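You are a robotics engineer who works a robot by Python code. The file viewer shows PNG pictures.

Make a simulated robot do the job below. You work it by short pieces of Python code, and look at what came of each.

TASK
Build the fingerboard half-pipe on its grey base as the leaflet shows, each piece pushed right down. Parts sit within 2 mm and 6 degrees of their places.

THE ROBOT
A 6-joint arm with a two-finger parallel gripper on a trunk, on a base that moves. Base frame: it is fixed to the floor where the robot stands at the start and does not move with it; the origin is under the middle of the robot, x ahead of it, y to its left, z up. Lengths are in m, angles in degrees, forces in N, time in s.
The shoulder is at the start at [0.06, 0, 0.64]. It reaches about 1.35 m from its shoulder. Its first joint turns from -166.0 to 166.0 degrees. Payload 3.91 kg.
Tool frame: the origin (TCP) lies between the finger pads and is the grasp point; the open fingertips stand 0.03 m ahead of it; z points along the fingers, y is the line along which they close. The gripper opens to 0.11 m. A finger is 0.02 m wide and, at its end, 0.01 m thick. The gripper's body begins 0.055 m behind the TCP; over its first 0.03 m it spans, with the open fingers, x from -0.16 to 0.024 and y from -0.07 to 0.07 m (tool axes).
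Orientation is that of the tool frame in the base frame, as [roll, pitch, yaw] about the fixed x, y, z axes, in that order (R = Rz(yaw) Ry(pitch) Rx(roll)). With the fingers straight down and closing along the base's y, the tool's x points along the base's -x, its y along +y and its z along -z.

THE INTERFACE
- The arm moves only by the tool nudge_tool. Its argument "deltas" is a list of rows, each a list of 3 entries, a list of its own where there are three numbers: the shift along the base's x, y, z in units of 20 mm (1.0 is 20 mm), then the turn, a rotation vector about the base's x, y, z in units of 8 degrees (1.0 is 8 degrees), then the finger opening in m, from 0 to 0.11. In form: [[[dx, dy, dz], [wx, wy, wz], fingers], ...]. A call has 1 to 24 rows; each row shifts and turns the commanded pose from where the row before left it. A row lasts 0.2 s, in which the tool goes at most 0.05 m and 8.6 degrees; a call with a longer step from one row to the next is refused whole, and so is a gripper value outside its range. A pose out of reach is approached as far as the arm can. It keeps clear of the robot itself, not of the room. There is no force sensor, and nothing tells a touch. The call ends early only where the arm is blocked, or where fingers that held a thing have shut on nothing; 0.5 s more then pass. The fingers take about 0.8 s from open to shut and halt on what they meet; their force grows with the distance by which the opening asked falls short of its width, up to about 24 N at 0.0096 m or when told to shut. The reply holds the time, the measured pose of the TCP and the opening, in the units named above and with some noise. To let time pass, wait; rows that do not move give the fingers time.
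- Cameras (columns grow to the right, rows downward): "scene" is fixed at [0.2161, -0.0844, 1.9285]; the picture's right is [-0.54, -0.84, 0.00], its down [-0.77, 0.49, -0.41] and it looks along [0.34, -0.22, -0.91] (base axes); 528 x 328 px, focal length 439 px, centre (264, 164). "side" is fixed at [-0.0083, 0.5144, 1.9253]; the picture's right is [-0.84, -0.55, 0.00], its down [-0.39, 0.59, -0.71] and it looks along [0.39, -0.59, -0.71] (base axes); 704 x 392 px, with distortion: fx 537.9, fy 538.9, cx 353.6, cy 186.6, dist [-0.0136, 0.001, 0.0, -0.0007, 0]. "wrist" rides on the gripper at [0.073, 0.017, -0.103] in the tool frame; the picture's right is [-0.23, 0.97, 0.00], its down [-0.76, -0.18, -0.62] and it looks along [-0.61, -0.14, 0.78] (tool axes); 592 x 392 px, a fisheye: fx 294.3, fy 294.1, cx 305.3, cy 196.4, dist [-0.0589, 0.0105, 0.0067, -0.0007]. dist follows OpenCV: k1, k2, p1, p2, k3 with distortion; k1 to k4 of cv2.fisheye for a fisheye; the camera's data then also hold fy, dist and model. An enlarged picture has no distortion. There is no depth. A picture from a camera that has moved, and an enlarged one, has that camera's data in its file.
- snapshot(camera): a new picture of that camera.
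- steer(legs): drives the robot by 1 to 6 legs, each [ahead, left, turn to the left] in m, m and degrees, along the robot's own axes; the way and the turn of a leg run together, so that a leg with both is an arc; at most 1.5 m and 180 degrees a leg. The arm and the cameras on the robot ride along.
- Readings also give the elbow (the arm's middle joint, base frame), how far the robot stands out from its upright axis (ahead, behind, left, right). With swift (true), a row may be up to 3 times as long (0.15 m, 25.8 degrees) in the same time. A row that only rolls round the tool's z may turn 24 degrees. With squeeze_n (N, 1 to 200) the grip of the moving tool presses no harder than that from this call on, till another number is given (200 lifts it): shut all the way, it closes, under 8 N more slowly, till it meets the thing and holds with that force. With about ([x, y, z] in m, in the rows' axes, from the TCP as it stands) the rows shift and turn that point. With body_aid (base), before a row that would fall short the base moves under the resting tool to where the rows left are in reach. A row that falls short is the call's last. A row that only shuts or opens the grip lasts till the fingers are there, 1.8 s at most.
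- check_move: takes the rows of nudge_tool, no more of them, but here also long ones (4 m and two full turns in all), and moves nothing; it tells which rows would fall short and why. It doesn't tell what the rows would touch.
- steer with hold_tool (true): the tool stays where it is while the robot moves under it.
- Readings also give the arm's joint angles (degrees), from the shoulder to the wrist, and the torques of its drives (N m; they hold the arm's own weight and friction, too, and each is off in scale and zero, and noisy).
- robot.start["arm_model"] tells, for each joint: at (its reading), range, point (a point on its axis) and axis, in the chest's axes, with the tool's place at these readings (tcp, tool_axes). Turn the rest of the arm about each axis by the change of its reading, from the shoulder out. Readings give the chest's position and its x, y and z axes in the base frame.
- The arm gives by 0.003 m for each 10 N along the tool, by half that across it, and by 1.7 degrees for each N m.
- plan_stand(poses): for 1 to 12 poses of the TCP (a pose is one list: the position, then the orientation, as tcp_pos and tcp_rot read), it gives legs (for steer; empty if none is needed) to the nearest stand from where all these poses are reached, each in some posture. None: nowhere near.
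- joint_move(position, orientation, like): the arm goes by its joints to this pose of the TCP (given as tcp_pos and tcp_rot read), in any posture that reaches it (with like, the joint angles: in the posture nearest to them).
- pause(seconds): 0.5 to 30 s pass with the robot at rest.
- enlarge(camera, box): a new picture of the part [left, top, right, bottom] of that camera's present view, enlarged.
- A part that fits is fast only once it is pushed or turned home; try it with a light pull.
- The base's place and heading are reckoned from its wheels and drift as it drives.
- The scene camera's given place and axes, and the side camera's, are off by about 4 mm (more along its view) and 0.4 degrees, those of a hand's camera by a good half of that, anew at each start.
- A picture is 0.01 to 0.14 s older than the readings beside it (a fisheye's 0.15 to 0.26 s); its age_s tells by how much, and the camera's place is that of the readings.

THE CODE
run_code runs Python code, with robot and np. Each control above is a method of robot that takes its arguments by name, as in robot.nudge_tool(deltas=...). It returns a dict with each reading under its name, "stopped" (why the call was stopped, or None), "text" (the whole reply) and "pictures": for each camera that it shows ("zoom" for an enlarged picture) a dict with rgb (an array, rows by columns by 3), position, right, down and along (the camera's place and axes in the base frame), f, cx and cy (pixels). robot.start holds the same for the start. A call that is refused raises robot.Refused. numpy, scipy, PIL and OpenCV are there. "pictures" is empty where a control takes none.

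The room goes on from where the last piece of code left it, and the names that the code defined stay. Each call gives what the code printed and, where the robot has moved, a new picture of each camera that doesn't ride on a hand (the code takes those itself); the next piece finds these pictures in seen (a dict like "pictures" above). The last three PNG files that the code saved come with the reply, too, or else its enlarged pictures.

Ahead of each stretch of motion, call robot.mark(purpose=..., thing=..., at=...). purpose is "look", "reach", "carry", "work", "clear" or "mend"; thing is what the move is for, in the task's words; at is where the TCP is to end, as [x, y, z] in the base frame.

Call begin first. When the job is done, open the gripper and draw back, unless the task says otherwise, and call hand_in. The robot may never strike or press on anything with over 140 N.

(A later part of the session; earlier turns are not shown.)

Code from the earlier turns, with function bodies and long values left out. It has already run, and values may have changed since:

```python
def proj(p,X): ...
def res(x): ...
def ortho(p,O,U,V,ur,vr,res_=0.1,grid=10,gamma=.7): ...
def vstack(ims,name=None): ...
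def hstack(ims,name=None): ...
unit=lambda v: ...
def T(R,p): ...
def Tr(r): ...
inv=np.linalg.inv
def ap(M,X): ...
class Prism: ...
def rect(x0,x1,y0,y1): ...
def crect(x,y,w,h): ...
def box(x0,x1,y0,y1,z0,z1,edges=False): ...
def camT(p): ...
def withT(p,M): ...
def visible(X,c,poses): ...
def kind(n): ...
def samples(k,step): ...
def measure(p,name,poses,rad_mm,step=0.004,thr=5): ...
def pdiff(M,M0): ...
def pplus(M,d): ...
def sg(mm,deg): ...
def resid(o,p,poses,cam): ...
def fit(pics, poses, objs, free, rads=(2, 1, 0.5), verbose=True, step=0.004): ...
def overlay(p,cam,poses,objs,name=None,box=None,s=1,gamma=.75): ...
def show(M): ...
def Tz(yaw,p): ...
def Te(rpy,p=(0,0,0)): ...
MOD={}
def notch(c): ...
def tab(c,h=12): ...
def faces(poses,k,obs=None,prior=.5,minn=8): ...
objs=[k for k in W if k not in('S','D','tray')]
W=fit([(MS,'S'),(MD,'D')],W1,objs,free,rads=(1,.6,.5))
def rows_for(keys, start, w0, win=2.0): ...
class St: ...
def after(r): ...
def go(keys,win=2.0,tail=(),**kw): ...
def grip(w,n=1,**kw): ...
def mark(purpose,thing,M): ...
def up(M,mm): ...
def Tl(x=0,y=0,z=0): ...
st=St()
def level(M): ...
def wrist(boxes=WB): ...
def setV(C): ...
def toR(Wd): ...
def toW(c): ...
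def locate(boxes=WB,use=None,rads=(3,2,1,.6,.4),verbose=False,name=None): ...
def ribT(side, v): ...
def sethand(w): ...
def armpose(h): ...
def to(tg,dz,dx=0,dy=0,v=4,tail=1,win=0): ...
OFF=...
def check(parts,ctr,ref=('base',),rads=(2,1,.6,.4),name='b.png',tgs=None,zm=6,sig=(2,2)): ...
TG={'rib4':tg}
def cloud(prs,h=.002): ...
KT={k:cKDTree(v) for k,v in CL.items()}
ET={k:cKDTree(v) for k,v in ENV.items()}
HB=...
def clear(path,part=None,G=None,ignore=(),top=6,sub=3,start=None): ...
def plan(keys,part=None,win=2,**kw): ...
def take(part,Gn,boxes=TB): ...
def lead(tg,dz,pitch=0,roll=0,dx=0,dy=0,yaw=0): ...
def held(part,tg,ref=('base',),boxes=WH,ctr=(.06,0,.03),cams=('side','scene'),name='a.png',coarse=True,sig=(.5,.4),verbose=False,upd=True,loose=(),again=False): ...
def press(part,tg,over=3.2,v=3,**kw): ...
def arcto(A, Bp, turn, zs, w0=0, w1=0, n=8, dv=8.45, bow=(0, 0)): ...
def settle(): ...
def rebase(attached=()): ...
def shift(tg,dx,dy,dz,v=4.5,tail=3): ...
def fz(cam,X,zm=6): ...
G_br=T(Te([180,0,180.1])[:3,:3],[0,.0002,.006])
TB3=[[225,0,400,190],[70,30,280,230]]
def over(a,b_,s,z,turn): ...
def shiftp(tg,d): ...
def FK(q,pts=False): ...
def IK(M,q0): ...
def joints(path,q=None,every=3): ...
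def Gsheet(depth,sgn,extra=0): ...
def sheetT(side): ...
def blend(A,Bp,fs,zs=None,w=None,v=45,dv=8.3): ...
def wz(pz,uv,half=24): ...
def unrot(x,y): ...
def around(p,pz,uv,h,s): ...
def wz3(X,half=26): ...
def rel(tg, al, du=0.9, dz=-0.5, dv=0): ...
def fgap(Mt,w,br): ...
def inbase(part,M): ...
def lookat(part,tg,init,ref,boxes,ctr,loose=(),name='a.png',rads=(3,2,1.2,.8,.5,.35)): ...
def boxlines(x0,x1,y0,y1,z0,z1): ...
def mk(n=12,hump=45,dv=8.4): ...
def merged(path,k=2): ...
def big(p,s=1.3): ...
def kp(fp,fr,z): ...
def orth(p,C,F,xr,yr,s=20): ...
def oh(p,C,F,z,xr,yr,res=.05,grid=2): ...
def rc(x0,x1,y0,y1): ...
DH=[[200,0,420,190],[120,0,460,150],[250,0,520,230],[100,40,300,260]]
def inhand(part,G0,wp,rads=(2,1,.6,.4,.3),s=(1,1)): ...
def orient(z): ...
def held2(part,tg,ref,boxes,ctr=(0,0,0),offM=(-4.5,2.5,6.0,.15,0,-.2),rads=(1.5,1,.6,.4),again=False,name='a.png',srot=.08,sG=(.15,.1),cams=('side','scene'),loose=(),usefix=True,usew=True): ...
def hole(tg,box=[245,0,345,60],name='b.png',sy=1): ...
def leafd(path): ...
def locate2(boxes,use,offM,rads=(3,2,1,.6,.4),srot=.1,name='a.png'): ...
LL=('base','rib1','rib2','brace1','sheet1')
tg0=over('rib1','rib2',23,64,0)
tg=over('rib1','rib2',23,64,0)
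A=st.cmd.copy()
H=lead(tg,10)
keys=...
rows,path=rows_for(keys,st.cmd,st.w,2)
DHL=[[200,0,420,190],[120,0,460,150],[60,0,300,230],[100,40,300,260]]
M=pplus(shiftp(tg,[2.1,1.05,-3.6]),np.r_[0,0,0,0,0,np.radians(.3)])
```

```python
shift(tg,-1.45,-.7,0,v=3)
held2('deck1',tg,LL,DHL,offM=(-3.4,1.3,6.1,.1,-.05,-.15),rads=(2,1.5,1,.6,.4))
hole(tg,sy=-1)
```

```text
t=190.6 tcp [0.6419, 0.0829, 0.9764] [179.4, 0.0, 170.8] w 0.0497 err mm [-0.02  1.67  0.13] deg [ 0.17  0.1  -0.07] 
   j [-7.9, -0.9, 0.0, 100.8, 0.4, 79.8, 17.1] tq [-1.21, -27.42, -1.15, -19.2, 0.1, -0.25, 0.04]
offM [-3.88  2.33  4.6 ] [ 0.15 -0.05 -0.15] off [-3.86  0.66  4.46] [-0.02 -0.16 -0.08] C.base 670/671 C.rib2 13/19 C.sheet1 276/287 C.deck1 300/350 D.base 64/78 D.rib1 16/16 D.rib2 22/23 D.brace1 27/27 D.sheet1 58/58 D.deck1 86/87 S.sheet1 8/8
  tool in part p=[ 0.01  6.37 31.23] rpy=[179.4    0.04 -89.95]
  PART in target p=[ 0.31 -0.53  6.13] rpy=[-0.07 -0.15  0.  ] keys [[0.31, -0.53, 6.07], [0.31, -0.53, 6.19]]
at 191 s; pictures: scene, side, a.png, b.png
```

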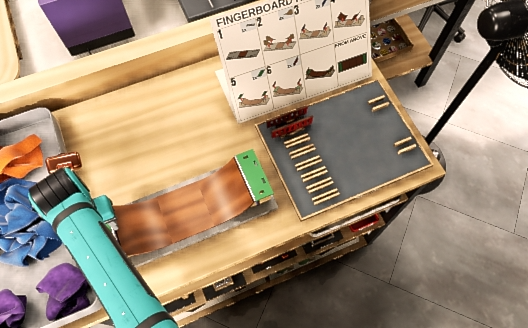

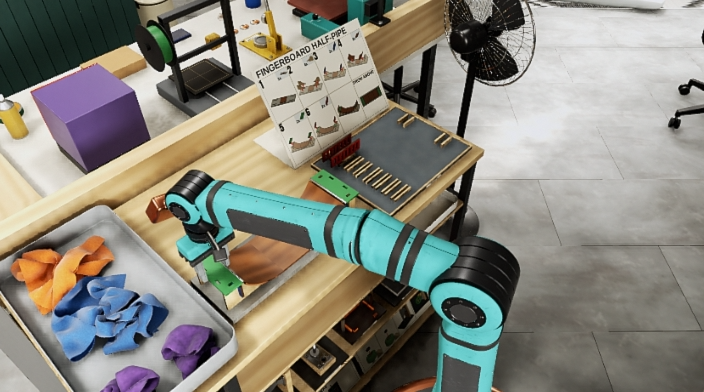

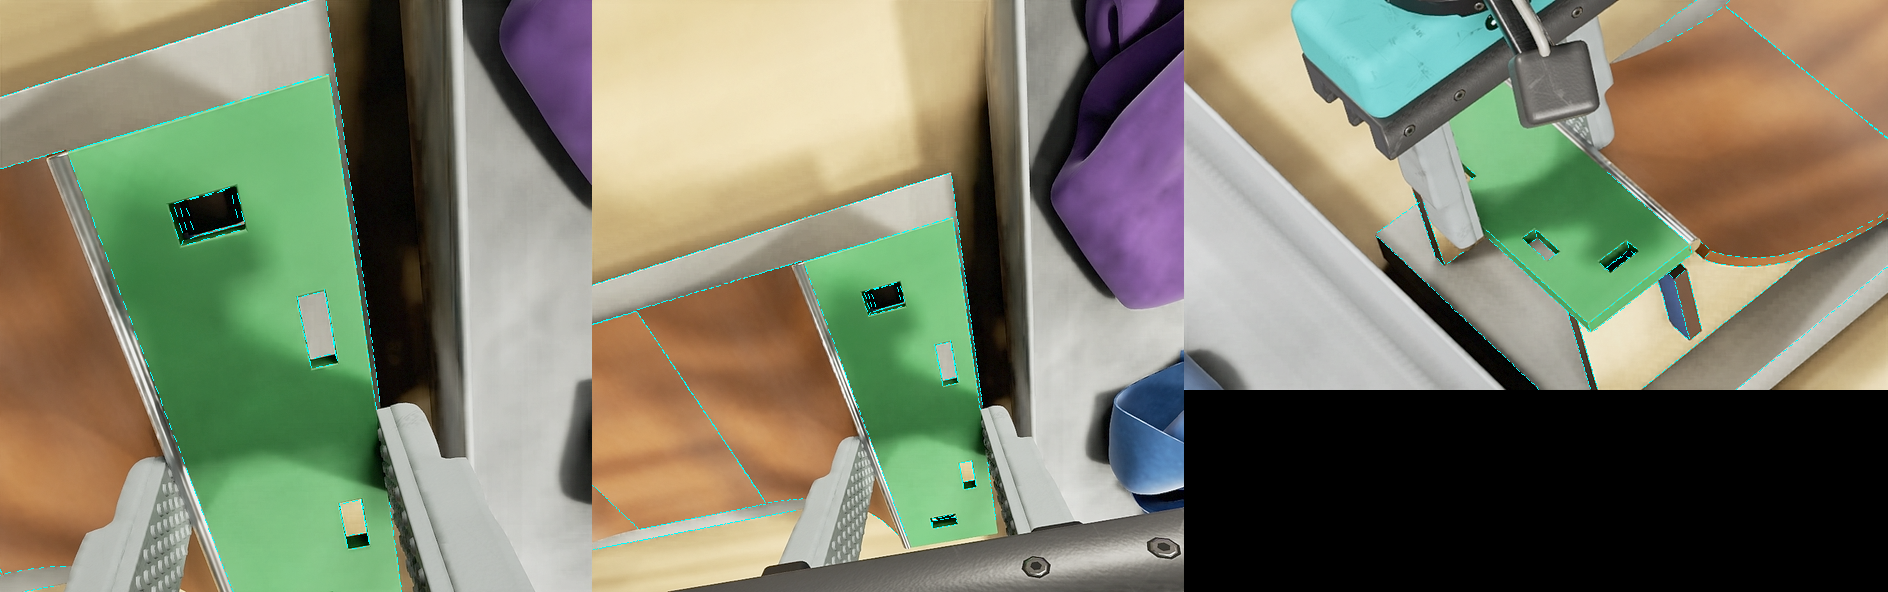

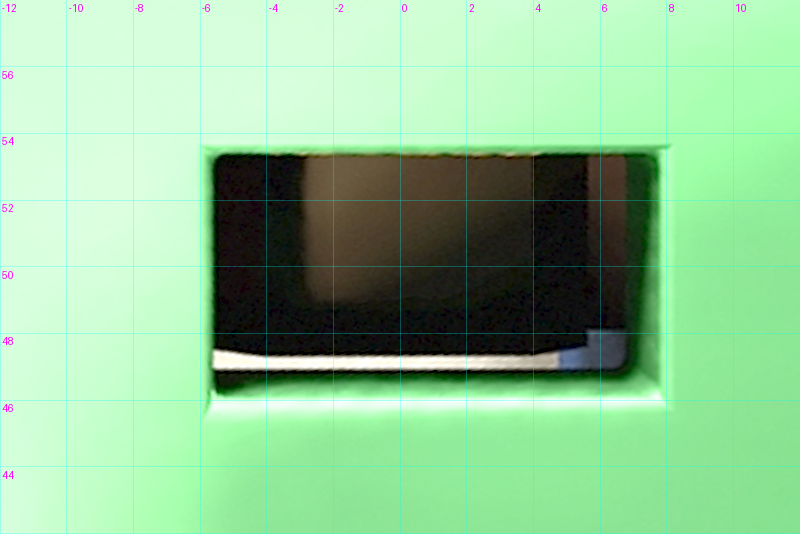

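```python
go([(shiftp(tg,[-.2,.3,-1.1]),0,1.2),(shiftp(tg,[-.2,.3,-3.4]),0,2.4)],win=0,tail=[0]*3)
held2('deck1',tg,LL,DHL,offM=(-3.6,1.8,5.5,.1,-.05,-.15),rads=(2,1.5,1,.6,.4),sG=(.4,.4))
hole(tg,sy=-1)
```

```text
t=191.7 tcp [0.6425, 0.0825, 0.974] [179.4, 0.0, 170.8] w 0.0497 err mm [0.26 1.12 1.13] deg [ 0.17  0.1  -0.07] 
   j [-7.9, -0.8, 0.0, 101.0, 0.4, 79.4, 17.2] tq [-1.75, -27.55, -1.41, -19.05, 0.08, -0.16, 0.11]
offM [-3.87  1.77  5.66] [ 0.12 -0.02 -0.15] off [-4.12  0.65  4.53] [-0.05 -0.12 -0.07] C.base 650/651 C.rib2 8/15 C.brace1 20/20 C.sheet1 282/292 C.deck1 299/345 C.rib1 2/2 D.base 60/76 D.rib1 17/17 D.rib2 20/22 D.brace1 27/27 D.sheet1 58/58 D.deck1 76/83 S.sheet1 9/9
  tool in part p=[ 0.21  6.35 31.22] rpy=[179.     0.08 -89.95]
  PART in target p=[0.06 0.05 2.67] rpy=[-0.07 -0.52 -0.01] keys [[0.06, 0.05, 2.61], [0.05, 0.05, 2.73]]
at 192 s; pictures: scene, side, a.png, b.png
```

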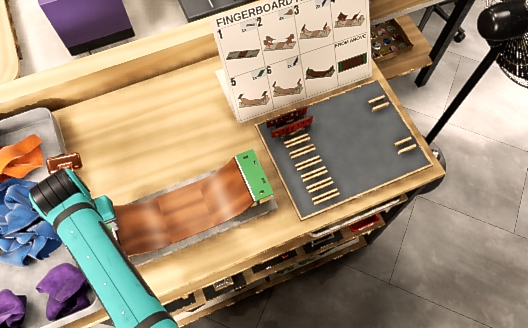

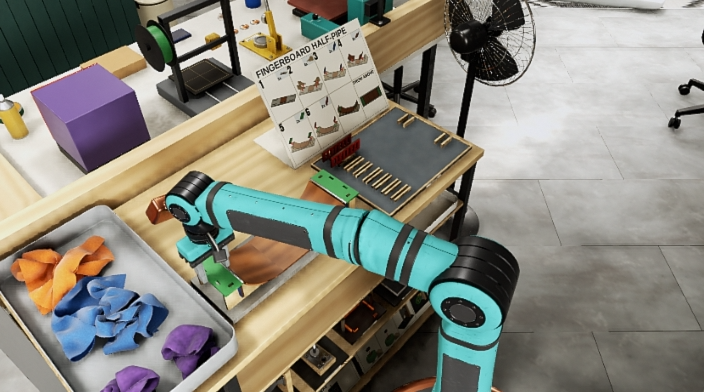

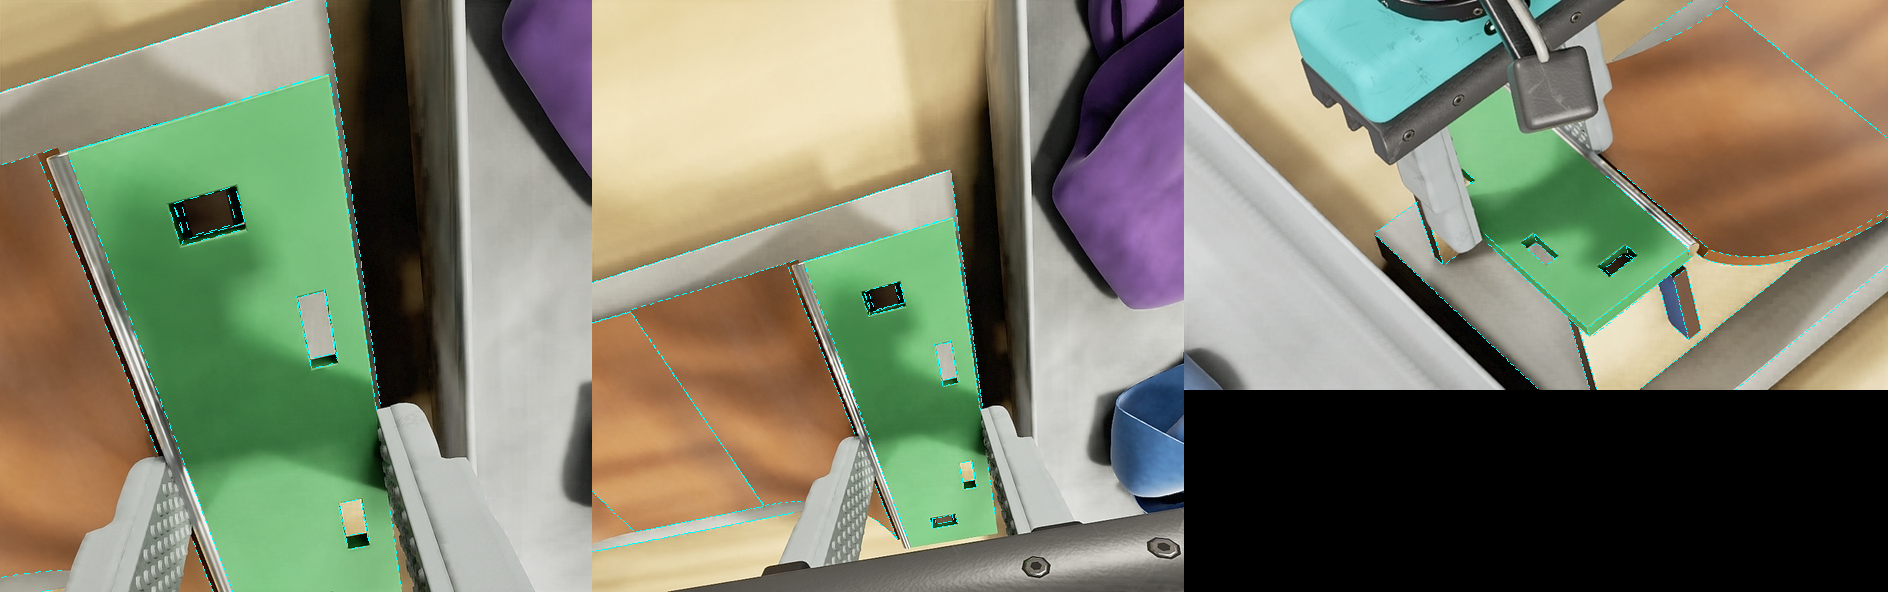

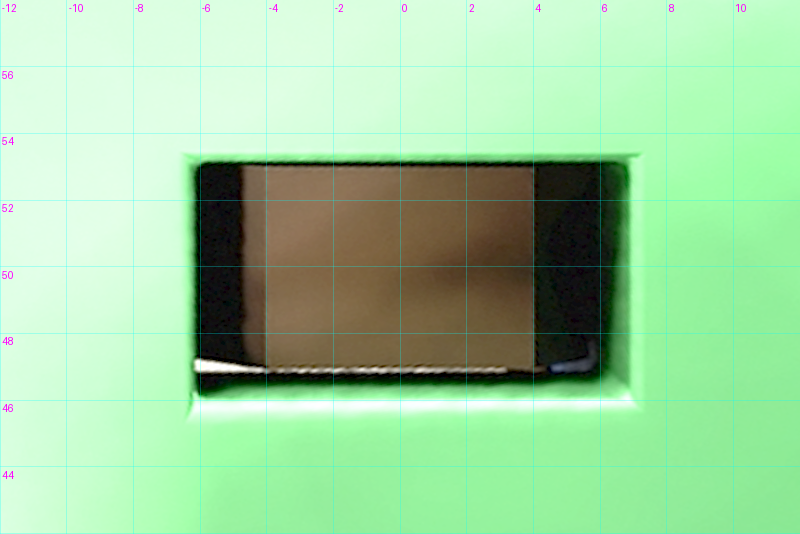

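```python
OFF['L171b']=np.r_[np.array([-4.1,.6,4.3])/1000,np.radians([0,-.1,-.15])]
shift(tg,0,0,-1.15,v=3,tail=1)
grip(.058)
A=st.cmd.copy();mark('work','green deck',up(A,0))
go([(up(A,7.5),.058,5)],win=0)
grip(.02,n=2)
lookat('deck1',tg,tg,LL,DHL,(0,0,0),rads=(1.2,.8,.5,.35))
print(show(inv(tg)@W['deck1']),'hand',show(inv(tg)@st.V),np.round(st.off[:3]*1000,2),np.round(np.degrees(st.off[3:]),2))
```

```text
t=192.2 tcp [0.6425, 0.0825, 0.974] [179.4, 0.0, 170.8] w 0.0497 err mm [0.26 1.12 2.28] deg [ 0.17  0.1  -0.07] 
   j [-7.9, -0.8, 0.0, 101.0, 0.4, 79.5, 17.2] tq [-0.78, -27.81, -1.23, -19.25, 0.12, -0.31, 0.11]
t=192.8 tcp [0.6444, 0.0824, 0.9725] [179.8, 0.5, 170.7] w 0.058 err mm [2.16 1.02 0.78] deg [-0.31 -0.33 -0.17] 
   j [-8.1, -0.8, 0.0, 101.2, 0.1, 79.0, 17.4] tq [-1.52, -27.73, -0.81, -18.7, 0.2, -0.38, 0.07]
t=193.8 tcp [0.6432, 0.0836, 0.981] [179.8, 0.5, 170.7] w 0.0578 err mm [0.96 2.22 1.78] deg [-0.31 -0.33 -0.17] 
   j [-8.1, -0.9, 0.0, 100.5, 0.1, 79.8, 17.4] tq [-0.53, -27.56, -1.32, -18.87, 0.16, -0.34, 0.02]
t=194.5 tcp [0.6427, 0.0835, 0.9808] [179.8, 0.3, 170.7] w 0.0202 err mm [0.46 2.12 1.58] deg [-0.28 -0.13 -0.17] 
   j [-8.1, -0.9, 0.0, 100.5, 0.1, 79.9, 17.4] tq [-1.38, -27.24, -0.9, -19.29, 0.08, -0.37, 0.05]
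  base C n=57 in=53 med=0.04mm | C n=179 in=151 med=0.09mm | C n=225 in=195 med=0.12mm | C n=118 in=99 med=0.10mm | D n=75 in=59 med=0.10mm
  rib2 C n=4 in=3 med=0.15mm | C n=4 in=4 med=0.18mm | C n=4 in=4 med=0.15mm | C n=4 in=3 med=0.13mm | D n=19 in=18 med=0.18mm
  brace1 C n=12 in=5 med=0.22mm | C n=1 in=0 med=0.60mm | C n=1 in=0 med=0.58mm | C n=11 in=5 med=0.23mm | D n=27 in=26 med=0.08mm
  sheet1 C n=36 in=32 med=0.04mm | C n=106 in=100 med=0.08mm | C n=106 in=97 med=0.09mm | C n=106 in=94 med=0.06mm | D n=62 in=62 med=0.06mm | S n=13 in=13 med=0.04mm
  deck1 C n=51 in=45 med=0.05mm | C n=52 in=40 med=0.05mm | C n=23 in=19 med=0.03mm | C n=18 in=14 med=0.04mm | D n=119 in=113 med=0.07mm
  rib1 D n=31 in=31 med=0.07mm
deck1 in its place p=[-0.41  0.45  0.6 ] rpy=[ 0.22 -1.06  0.04]
p=[-0.08  0.13  0.31] rpy=[ 0.22 -1.06  0.01] hand p=[ 2.24  6.27 42.64] rpy=[178.55   0.44 -90.  ] [-3.59  2.84  2.12] [-0.93  0.47 -0.03]
at 195 s; pictures: scene, side, a.png
```

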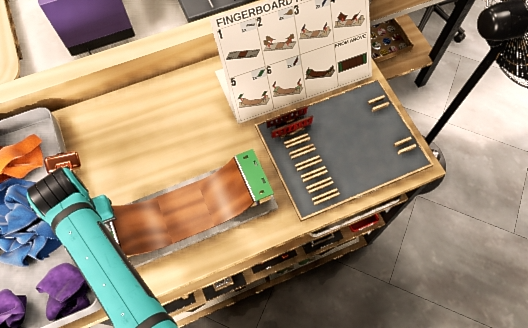

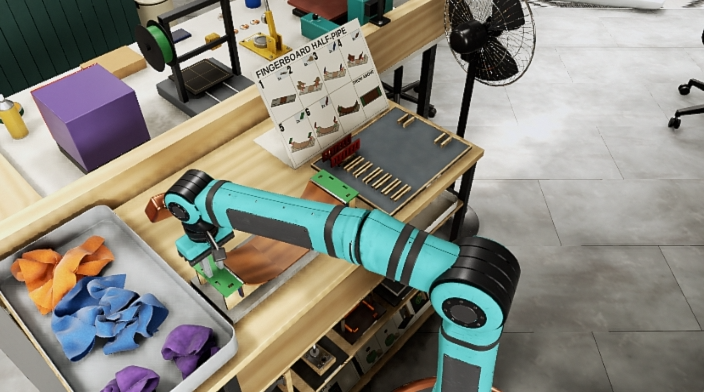

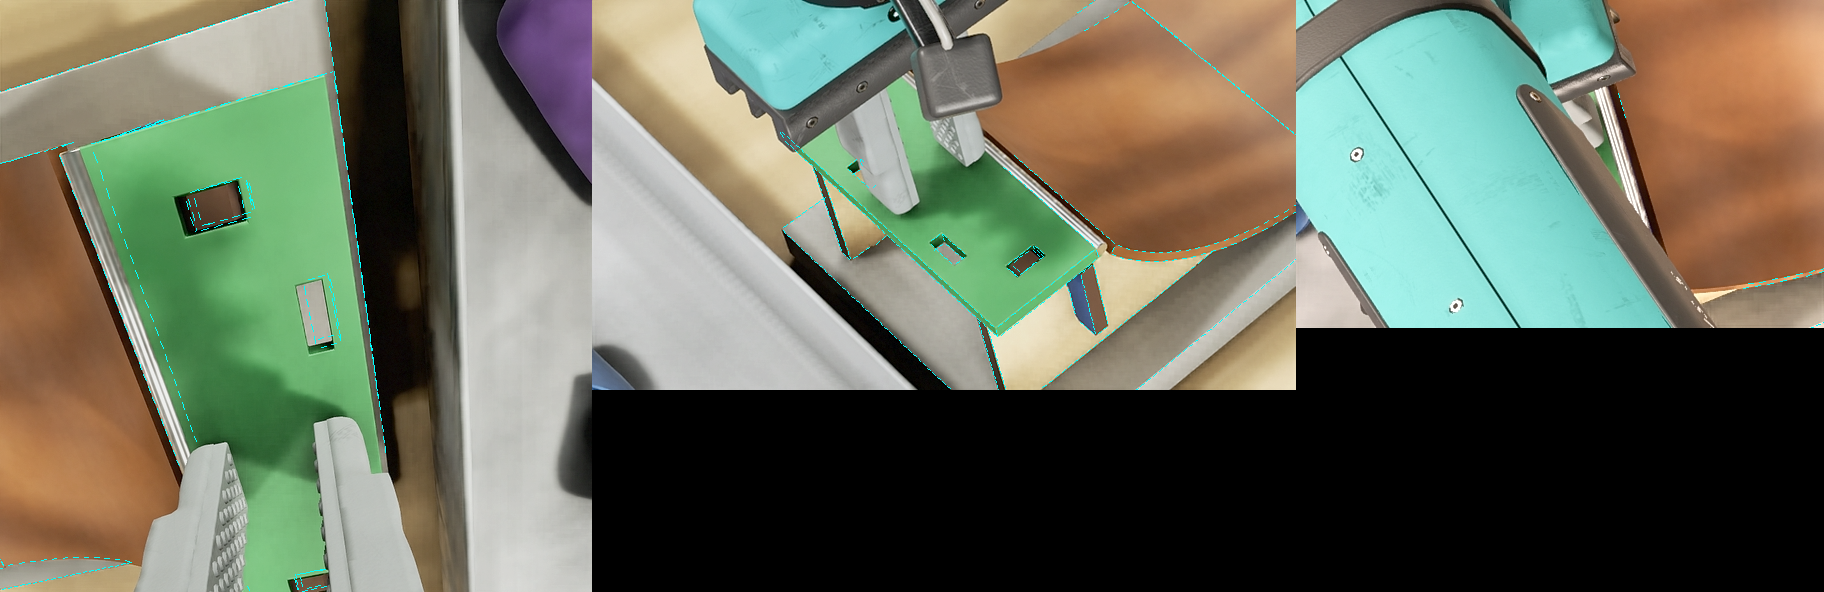

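```python
W['deck1']=tg@Tl(0,0,-.3)
locate2(DHL,list(LL)+['deck1'],(-3.7,2.2,5.8,.1,-.05,-.15),rads=(2,1.5,1,.6,.4),srot=.08)
g=inv(tg)@st.V;print(show(g))
dz=g[2,3]*1000-31-5.7+3.2;assert 5.5<dz<8.2
shift(tg,0,0,-dz,v=4,tail=2)
print(show(G_br),np.round(MOD['rail'][0].loops[0]*1000,1).tolist(),np.round(MOD['rail'][0].loops[4]*1000,1).tolist())
big(fz('side',ap(W['rail2'],[0,0,.02])),2).save('b.png');big(fz('scene',ap(W['rail2'],[0,0,.02])),2.5).save('c.png')
```

```text
hand p=[646.23  81.01 974.4 ] rpy=[179.81   0.37 170.96] offM [-3.53  2.49  6.4 ] [ 0.02  0.06 -0.26] n 1380 in 1300 off [-3.99  0.37  4.82] [ 0.29  0.2  -0.09]
p=[-0.26  6.26 39.95] rpy=[179.81   0.37 -89.94]
t=195.4 tcp [0.6425, 0.0842, 0.977] [179.9, 0.3, 170.7] w 0.0196 err mm [0.26 2.82 4.23] deg [-0.37 -0.12 -0.17] 
   j [-8.2, -0.9, 0.0, 100.8, 0.0, 79.6, 17.5] tq [-1.47, -20.89, -1.43, -14.49, 0.08, -0.22, 0.02]
p=[0.  0.2 6. ] rpy=[ 180.     0.  -179.9] [[-60.0, 36.0], [-60.0, 0.0], [-32.0, 0.0], [-32.0, -8.5], [-30.5, -10.0], [-19.5, -10.0], [-18.0, -8.5], [-18.0, 0.0], [18.0, 0.0], [18.0, -8.5], [19.5, -10.0], [30.5, -10.0], [32.0, -8.5], [32.0, 0.0], [60.0, 0.0], [60.0, 36.0]] [[-3.5, 8.0], [3.5, 8.0], [3.5, 29.0], [-3.5, 29.0]]
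at 195 s; pictures: scene, side, b.png, c.png
```

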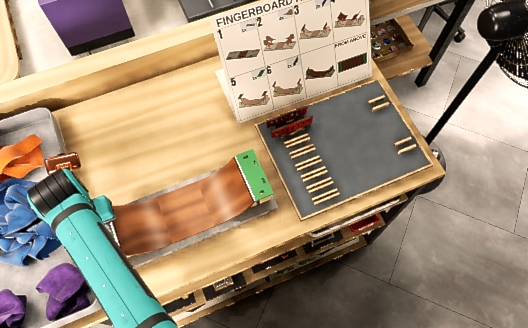

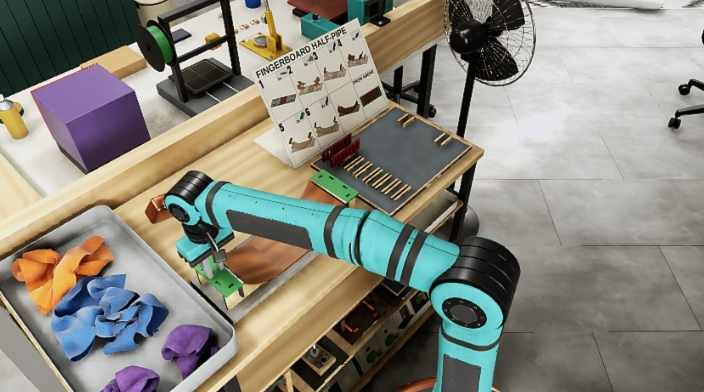

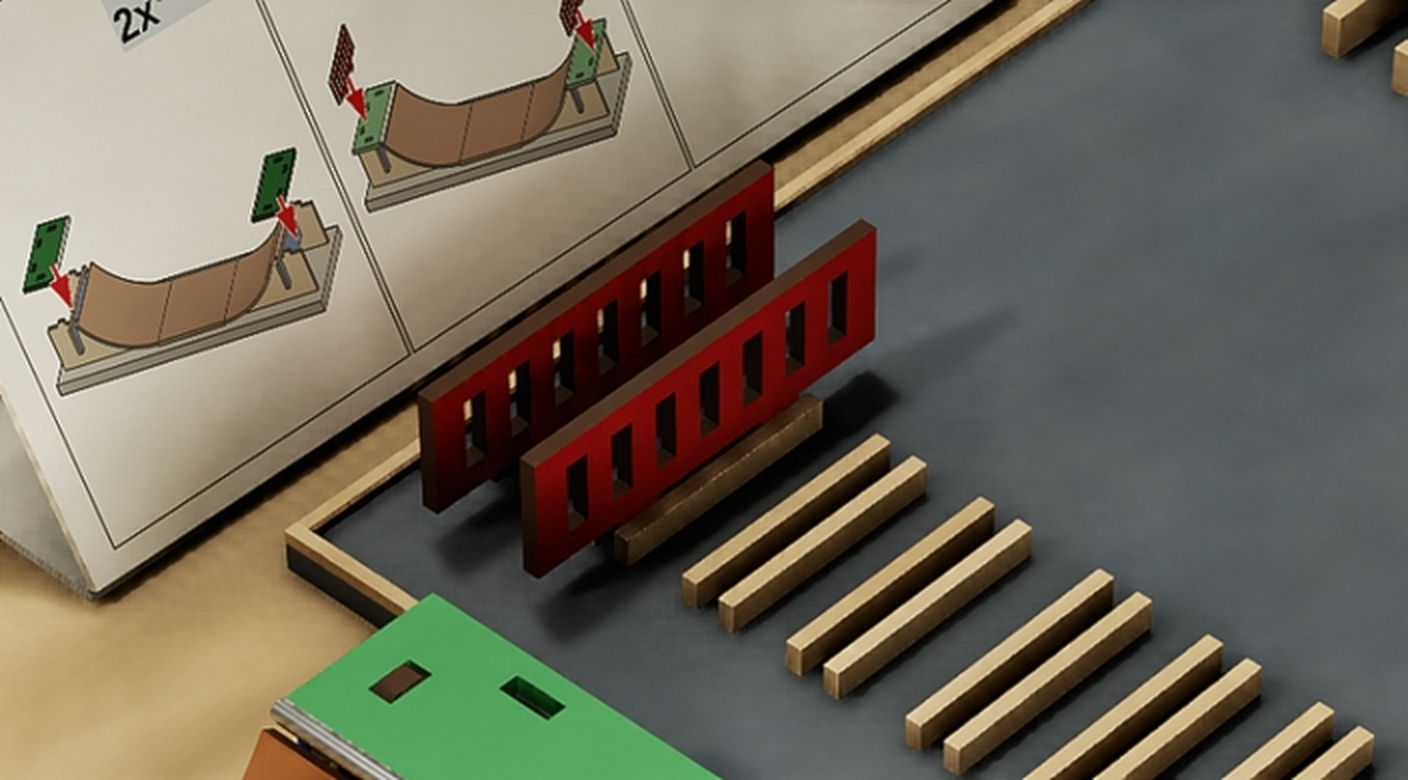

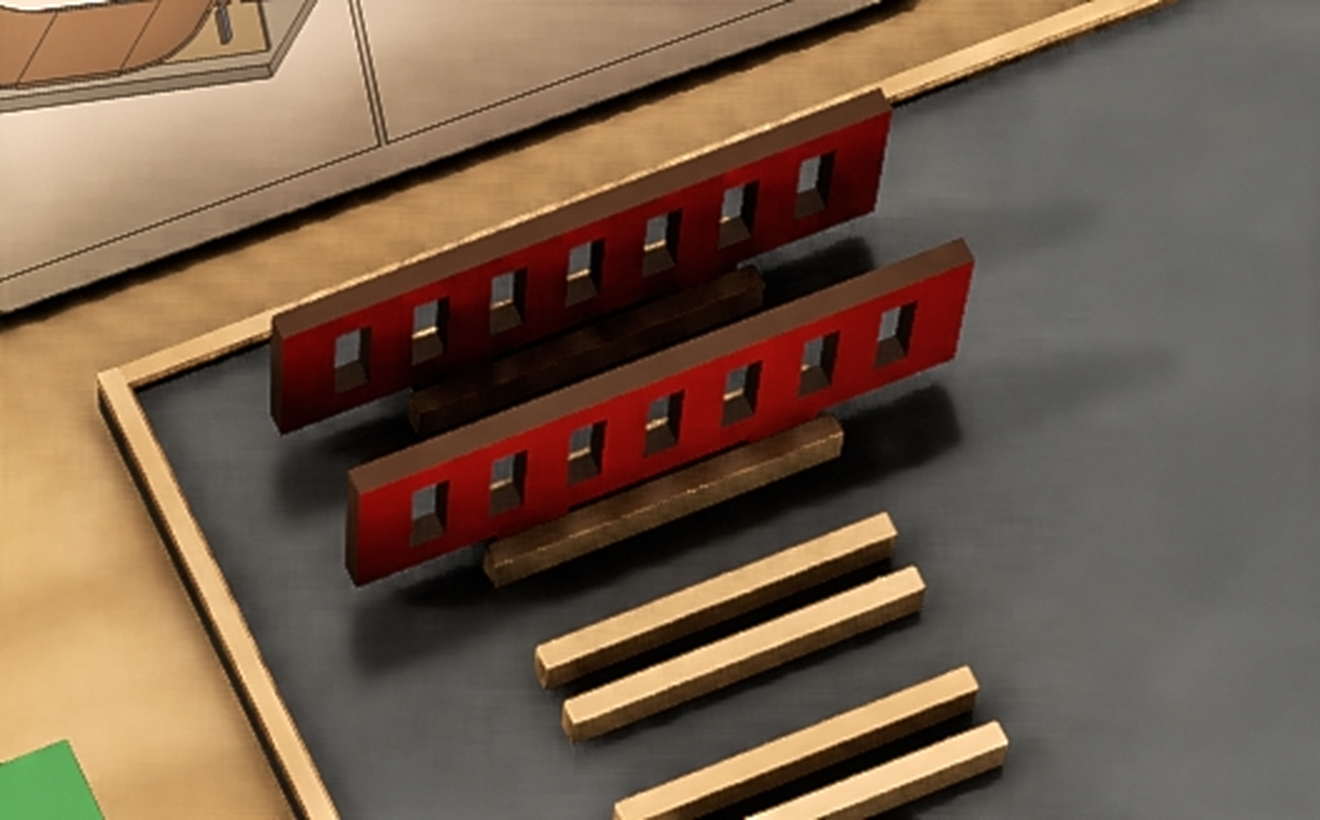

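```python
st.off=OFF['L171b'].copy()
G_rl=Te([180,0,180.1],[0,.0002,.043])
TG['rail2']=TG['deck2']@Tz(-90,[-.016,0,.006]);TG['rail1']=TG['deck1']@Tz(90,[-.016,0,.006])
for k in('rail2','rail1'):print(k,show(TG[k]@G_rl))
def near(Mw,names):
    for k,v in HB.items():
        X=ap(Mw,v);print('  ',k,'leaflet %.0f'%(1000*ET['leaflet'].query(ap(inv(W['base']),X))[0].min()),[(n,round(1000*KT[kind(n)].query(ap(inv(M),X))[0].min())) for n,M in names])
near(level(W['rail2'])@G_rl,[('deck2',W['deck2'])]);near(level(W['rail1'])@G_rl,[('rail2',TG['rail2']),('deck2',W['deck2'])])
offT=np.r_[np.array([-6.2,3.1,4.6])/1000,np.radians([-.12,-.08,-.3])]
gw=level(W['rail2'])@G_rl;hov=pplus(up(gw,32),offT)
A=up(st.cmd,22)
keys=[(A,.02,14)]+arcto(A,up(hov,16),90,[(0,0),(.15,-.45),(.65,-.45),(.85,.2),(1,1)],.02,.021)+[(hov,.021,12)]
rows,path=rows_for(keys,st.cmd,st.w,2);clear(path);leafd(path);joints(path)
print([np.round(M[:3,3]*1000).tolist() for M,w in path])
# leaflet model against the side picture
p=robot.snapshot(camera='side')['pictures']['side'];im=big(p,2.2);from PIL import ImageDraw
dr=ImageDraw.Draw(im)
for u,v in proj(withT(p,W['D']),ap(W['base'],ET['leaflet'].data[::37]))*2.2:dr.point((u,v),fill=(255,0,0))
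im.crop((450,0,1100,500)).resize((1300,1000)).save('a.png')
```

```text
rail2 p=[ 577.61 -304.18  983.15] rpy=[180.     0.   170.96]
rail1 p=[642.21  97.45 983.16] rpy=[180.     0.   170.96]
   body leaflet 79 [('deck2', 89)]
   gadget leaflet 100 [('deck2', 37)]
   cam leaflet 138 [('deck2', 198)]
   wrist leaflet 122 [('deck2', 138)]
   body leaflet 49 [('rail2', 104), ('deck2', 102)]
   gadget leaflet 70 [('rail2', 32), ('deck2', 46)]
   cam leaflet 108 [('rail2', 199), ('deck2', 201)]
   wrist leaflet 92 [('rail2', 120), ('deck2', 140)]
rows 17 clearances: fingers-deck1 0.3@0; fingers-brace1 5.8@0; fingers-sheet1 8.0@0; fingers-rail2 10.7@16; fingers-rail1 16.5@16; fingers-deck2 20.2@11
leaflet [381. 381. 371. 350. 322. 285. 250. 218. 189. 164. 144. 132. 121. 111. 103.  98.  96.]
joints min [  -8.   -1.    0.   84.   -0.   80. -118.] max [ 38.  15.   0. 101.   0.  83.  17.] end [  38.   15.    0.   84.   -0.   81. -118.] max step [ 4.4  2.5  0.   2.1  0.1  1.1 11.8]
[[642.0, 81.0, 976.0], [642.0, 79.0, 986.0], [643.0, 58.0, 997.0], [644.0, 18.0, 1003.0], [644.0, -27.0, 1006.0], [645.0, -72.0, 1007.0], [646.0, -117.0, 1007.0], [647.0, -162.0, 1007.0], [648.0, -207.0, 1007.0], [649.0, -252.0, 1006.0], [650.0, -296.0, 1002.0], [651.0, -341.0, 995.0], [652.0, -385.0, 986.0], [653.0, -427.0, 975.0], [653.0, -452.0, 963.0], [653.0, -457.0, 954.0], [653.0, -457.0, 951.0]]
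at 195 s; pictures: a.png
```

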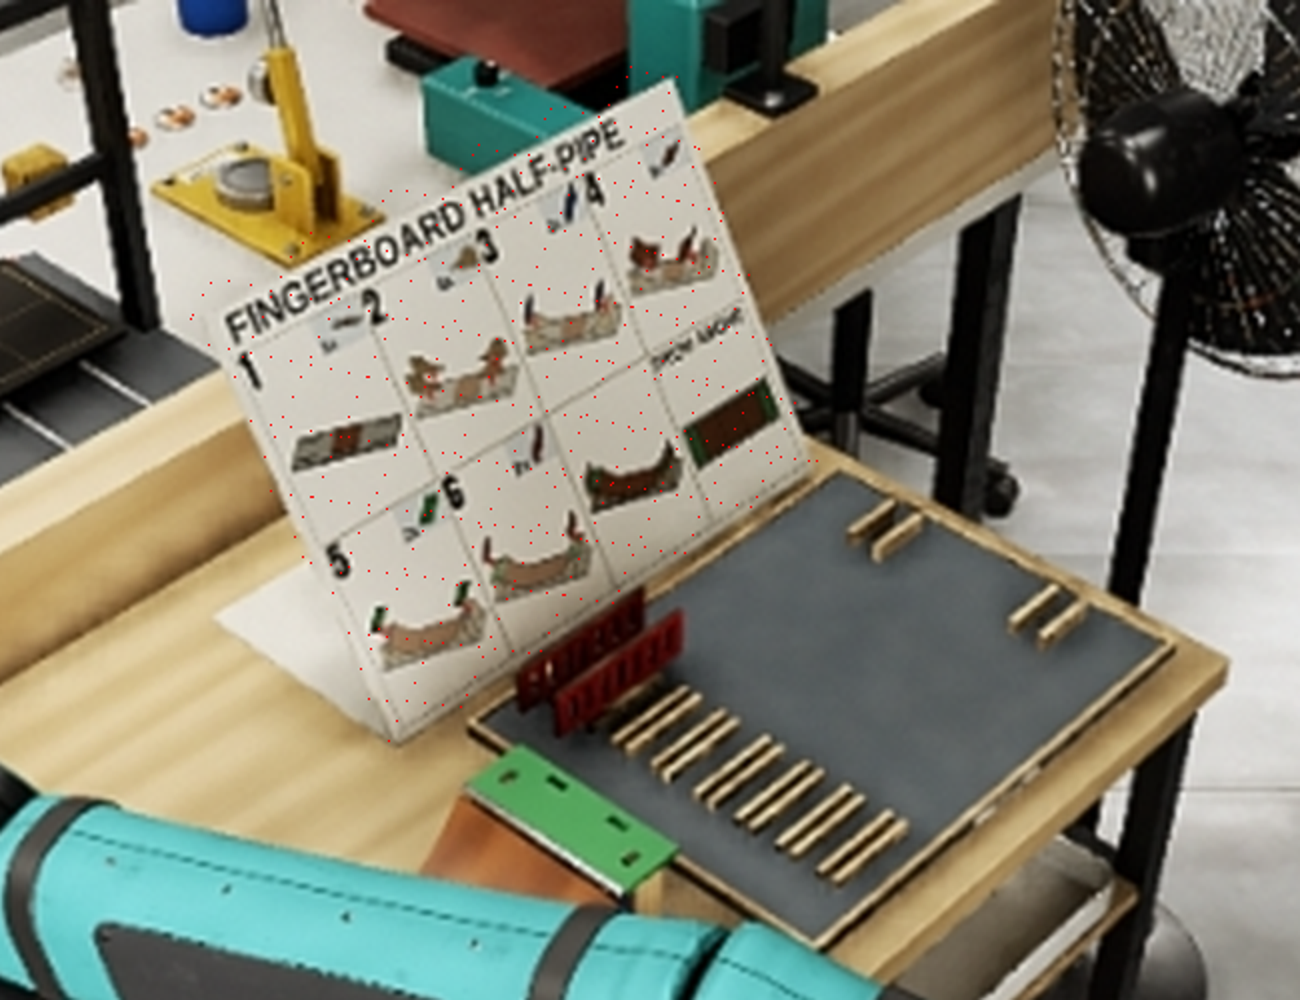

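```python
keys=[(A,.02,14)]+arcto(A,up(hov,18),90,[(0,0),(.15,-.5),(.75,-.5),(.875,.1),(1,1)],.02,.02)+[(hov,.02,12)]
rows,path=rows_for(keys,st.cmd,st.w,2);clear(path)
st.off=offT.copy();mark('reach','red rail',toR(gw));go(keys,tail=[.02]*3)
locate2(TB3,['rail1','rail2'],(-5.8,4,6,-.1,0,-.2),rads=(3,2,1,.6,.4),srot=.15)
print(show(inv(W['rail2'])@st.V),st.width)
W['deck1']=TG['deck1'].copy()
check(['deck1','sheet1','brace1'],[ap(TG['deck1'],[.01,0,-.01])],sig=(.7,.5),rads=(.7,.5,.4,.3))
```

```text
rows 18 clearances: fingers-deck1 0.3@0; fingers-brace1 5.7@0; fingers-sheet1 7.9@0; fingers-rail2 10.5@17; fingers-rail1 16.9@17
t=200.4 tcp [0.6539, -0.4564, 0.9529] [-179.9, 0.3, -100.0] w 0.0199 err mm [0.78 0.73 1.82] deg [ 0.4  -0.07 -0.41] 
   j [37.6, 14.9, 0.0, 84.0, 0.4, 81.0, -117.8] tq [-1.6, -45.36, -1.13, -18.46, 0.18, -0.06, 0.12]
hand p=[ 659.31 -460.73  946.88] rpy=[-179.85    0.34  -99.81] offM [-5.41  4.33  6.02] [-0.04  0.05 -0.19] n 415 in 407 off [-6.19  3.6   4.2 ] [-0.44  0.12  0.22]
p=[-0.63  0.1  75.4 ] rpy=[-179.88    0.45  179.58] 0.0199
  deck1 D n=166 in=159 med=0.06mm | S n=83 in=80 med=0.06mm
  sheet1 D n=107 in=106 med=0.05mm | S n=70 in=69 med=0.05mm
  brace1 D n=27 in=27 med=0.02mm | S n=11 in=11 med=0.03mm
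  base D n=89 in=77 med=0.12mm | S n=10 in=10 med=0.06mm
deck1 in its place: p=[-0.12  0.45  0.13] rpy=[ 0.05 -0.55  0.05]
sheet1 in its place: p=[-0.1   0.52 -0.3 ] rpy=[ 0.    0.38 -0.02]
brace1 in its place: p=[ 0.56  0.29 -0.49] rpy=[0.11 0.45 0.01]
at 200 s; pictures: scene, side, a.png, b.png
```

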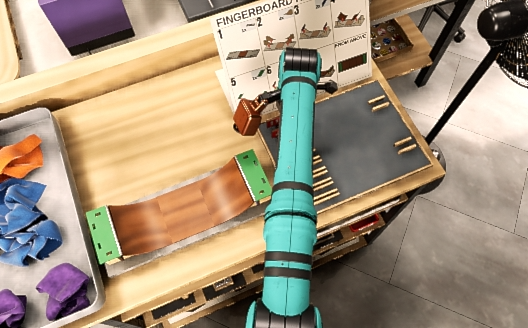

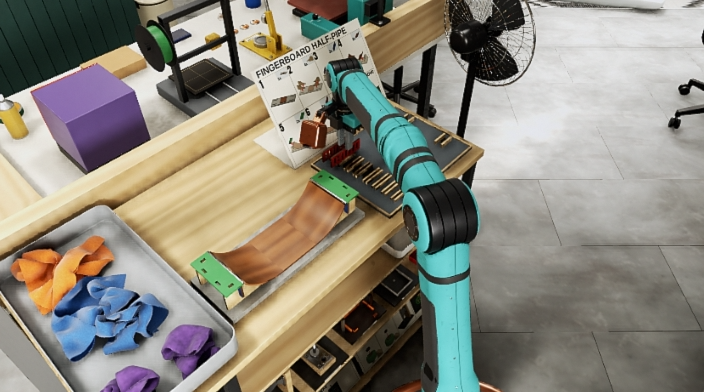

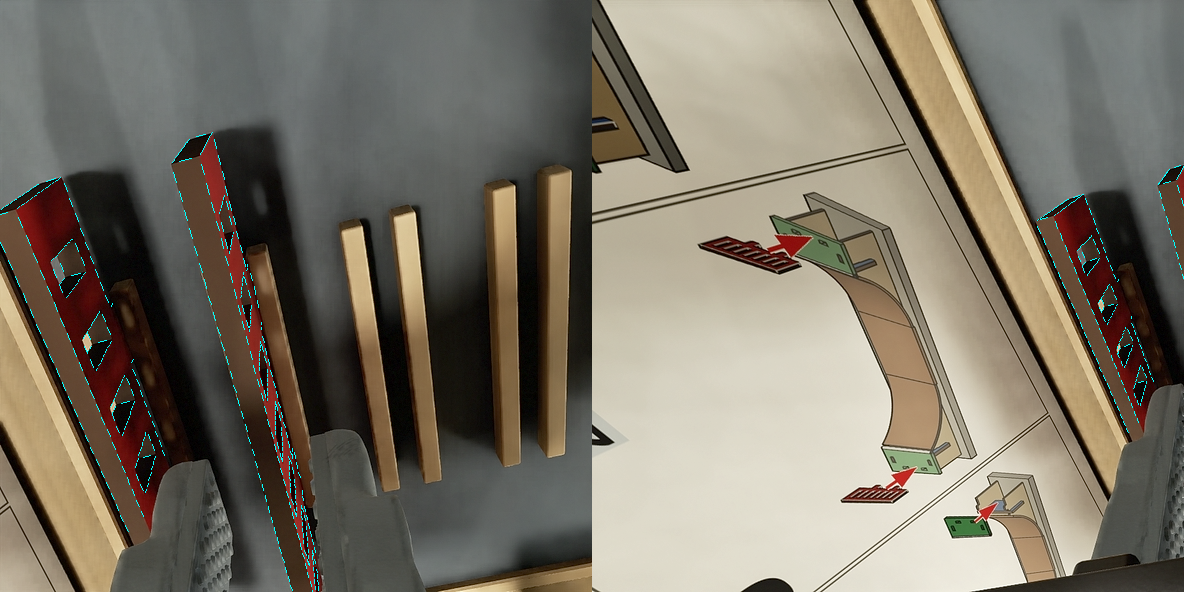

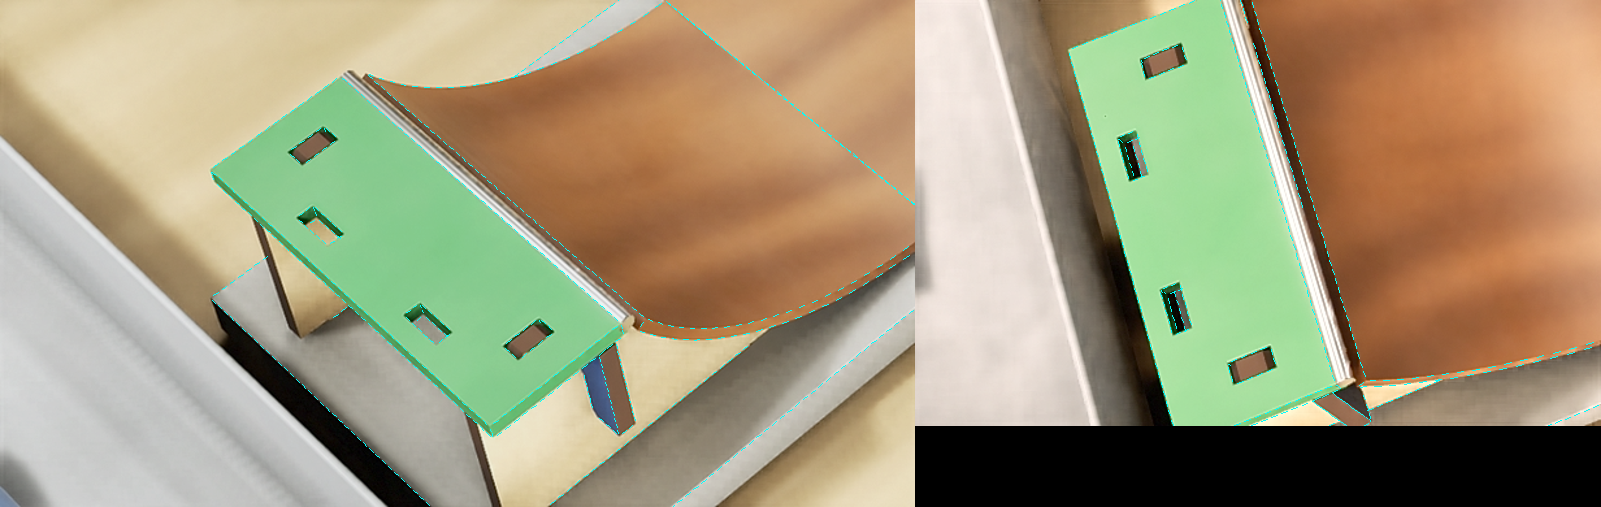

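```python
d=(G_rl[:3,3]-(inv(W['rail2'])@st.V)[:3,3])*1000;print(d)
go([(pplus(shiftp(W['rail2'],d),np.r_[0,0,0,0,0,np.radians(.14)]),st.w,12)],win=0,tail=[st.w]*3)
locate2(TB3,['rail1','rail2'],(-5.6,4,6,-.05,0,-.2),rads=(3,2,1,.6,.4),srot=.15)
g=inv(W['rail2'])@st.V;print(show(g));OFF['trayrail']=st.off.copy()
if abs(g[1,3]-.0002)<.001:
    take('rail2',G_rl);print(show(st.G))
```

```text
[  0.6251   0.1025 -32.403 ]
t=201.6 tcp [0.6549, -0.4553, 0.921] [-179.9, 0.3, -100.0] w 0.0199 err mm [1.77 1.26 2.32] deg [ 0.4  -0.07 -0.55] 
   j [37.5, 15.2, 0.0, 87.0, 0.4, 77.6, -117.7] tq [-1.21, -45.07, -1.23, -18.76, 0.37, -0.1, 0.0]
hand p=[ 659.8  -458.12  915.45] rpy=[-179.84    0.34  -99.78] offM [-4.9   2.82  5.55] [-0.03  0.07 -0.22] n 353 in 349 off [-6.67  1.56  3.23] [-0.43  0.14  0.33]
p=[ 2.09  0.06 43.97] rpy=[-179.87    0.44  179.61]
t=202.2 tcp [0.6548, -0.4541, 0.9209] [180.0, 0.4, -99.4] w 0.004 err mm [1.67 2.46 2.22] deg [0.51 0.01 0.05] 
   j [37.6, 15.1, 0.0, 87.1, 0.4, 77.7, -118.2] tq [-0.61, -45.0, -0.92, -19.22, 0.25, 0.14, 0.05]
p=[ 2.09  0.2  43.97] rpy=[ 180.     0.  -179.9]
at 202 s; pictures: scene, side, a.png
```

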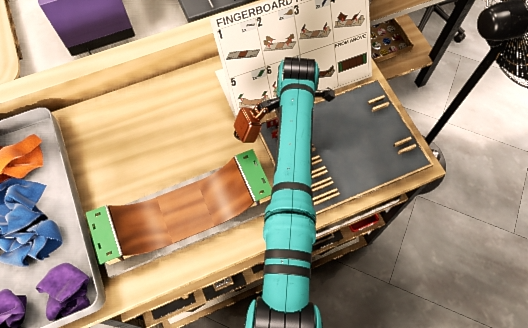

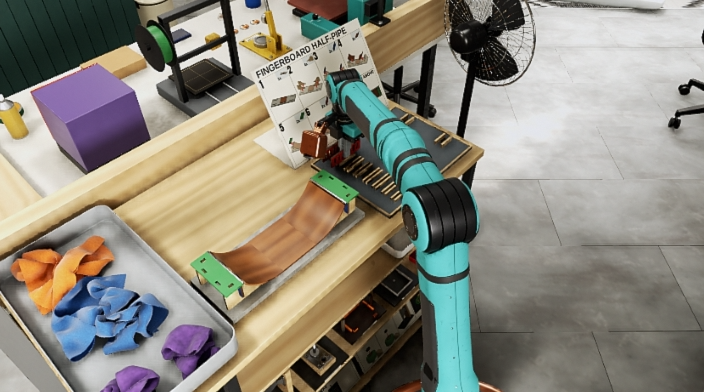

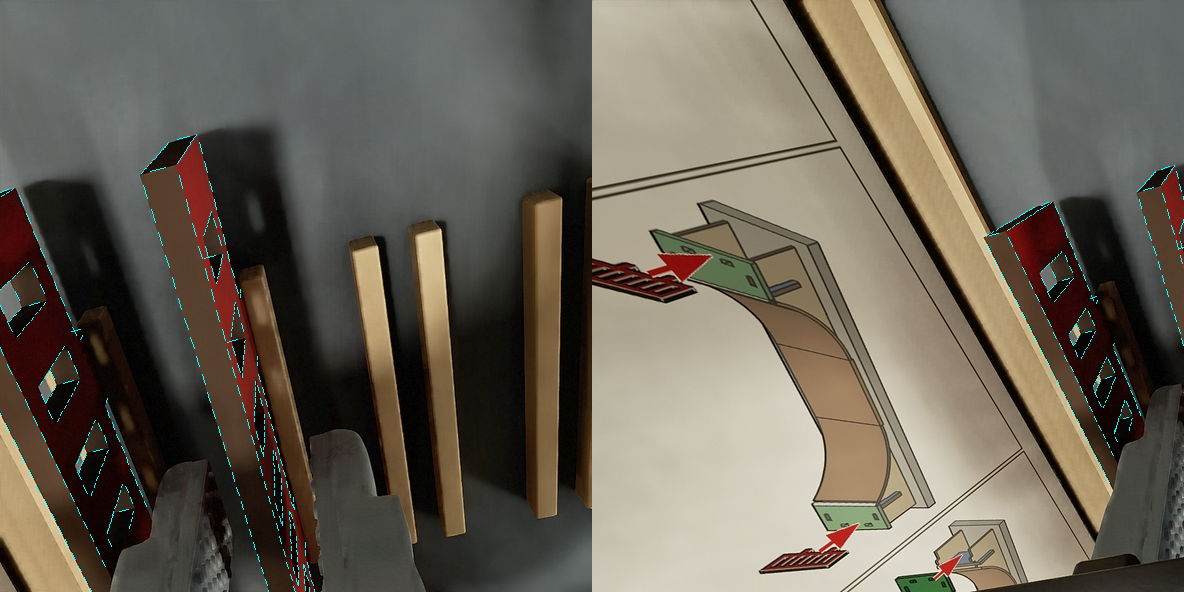

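```python
RB=[[235,0,375,160],[120,0,420,150],[250,0,520,230],[150,110,300,260]]
st.G=inhand('rail2',Te([180,.44,180.1],st.G[:3,3]),wrist(RB[:2]),s=(1,.25))
st.key=np.array([[.025,0,-.01],[-.025,0,-.01]])
def railtg(dk,turn):
    M=level(W[dk]);M[:2,3]=ap(W[dk],[0,0,.006])[:2];M[2,3]=W['base'][2,3]+.0641;return M@Tz(turn,[-.016,0,.006])
tg=railtg('deck2',-90);print(show(inv(TG['rail2'])@tg))
A=st.cmd.copy();st.off=np.r_[np.array([-5.8,.9,3.7])/1000,np.radians([0,-.05,-.27])];H=lead(tg,15)
def kp(fp,fr,z):
    d=pdiff(H,A);M=pplus(A,np.r_[d[:3]*fp,d[3:]*fr]);M[2,3]=z;return M
keys=[(up(A,16),0,9),(kp(.03,0,A[2,3]+.05),0,22),(kp(.2,.25,H[2,3]+.008),0,30,8.3),(kp(.6,.7,H[2,3]+.018),0,30,8.3),(kp(.97,1,H[2,3]+.012),0,26,8.3),(H,0,8)]
rows,path=rows_for(keys,st.cmd,st.w,2);clear(path,'rail2',st.G);leafd(path);joints(path)
print([np.round(M[:3,3]*1000).tolist() for M,w in path])
```

```text
in hand p=[ 1.78 -0.16 42.87] rpy=[ 179.65    0.47 -179.98] 166 169
p=[-0.15  0.03  0.1 ] rpy=[-0.    0.    0.04]
rows 18 clearances: part-tray 0.1@0; part-deck2 4.9@17; part-table 6.5@0; fingers-tray 15.8@0; part-rib4 16.9@17; fingers-rail1 17.0@0
leaflet [ 81.  84.  91. 102. 113. 123. 117. 110. 103.  98.  96.  97. 103. 111. 120. 125. 124. 123.]
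joints min [  31.   -0.    0.   83.   -0.   77. -118.] max [ 38.  15.   0.  98.   1.  85. -21.] end [ 31.  -0.   0.  98.   1.  82. -21.] max step [0.9 1.6 0.  2.1 0.1 1.8 9.1]
[[653.0, -457.0, 921.0], [653.0, -457.0, 928.0], [653.0, -455.0, 941.0], [651.0, -452.0, 960.0], [648.0, -446.0, 978.0], [643.0, -437.0, 993.0], [637.0, -427.0, 1005.0], [632.0, -415.0, 1011.0], [625.0, -403.0, 1014.0], [619.0, -390.0, 1016.0], [612.0, -378.0, 1018.0], [605.0, -364.0, 1019.0], [597.0, -349.0, 1018.0], [588.0, -331.0, 1016.0], [580.0, -316.0, 1014.0], [575.0, -307.0, 1009.0], [574.0, -305.0, 1004.0], [573.0, -304.0, 1002.0]]
at 202 s; pictures: 811_zoom.png, 812_zoom.png
```

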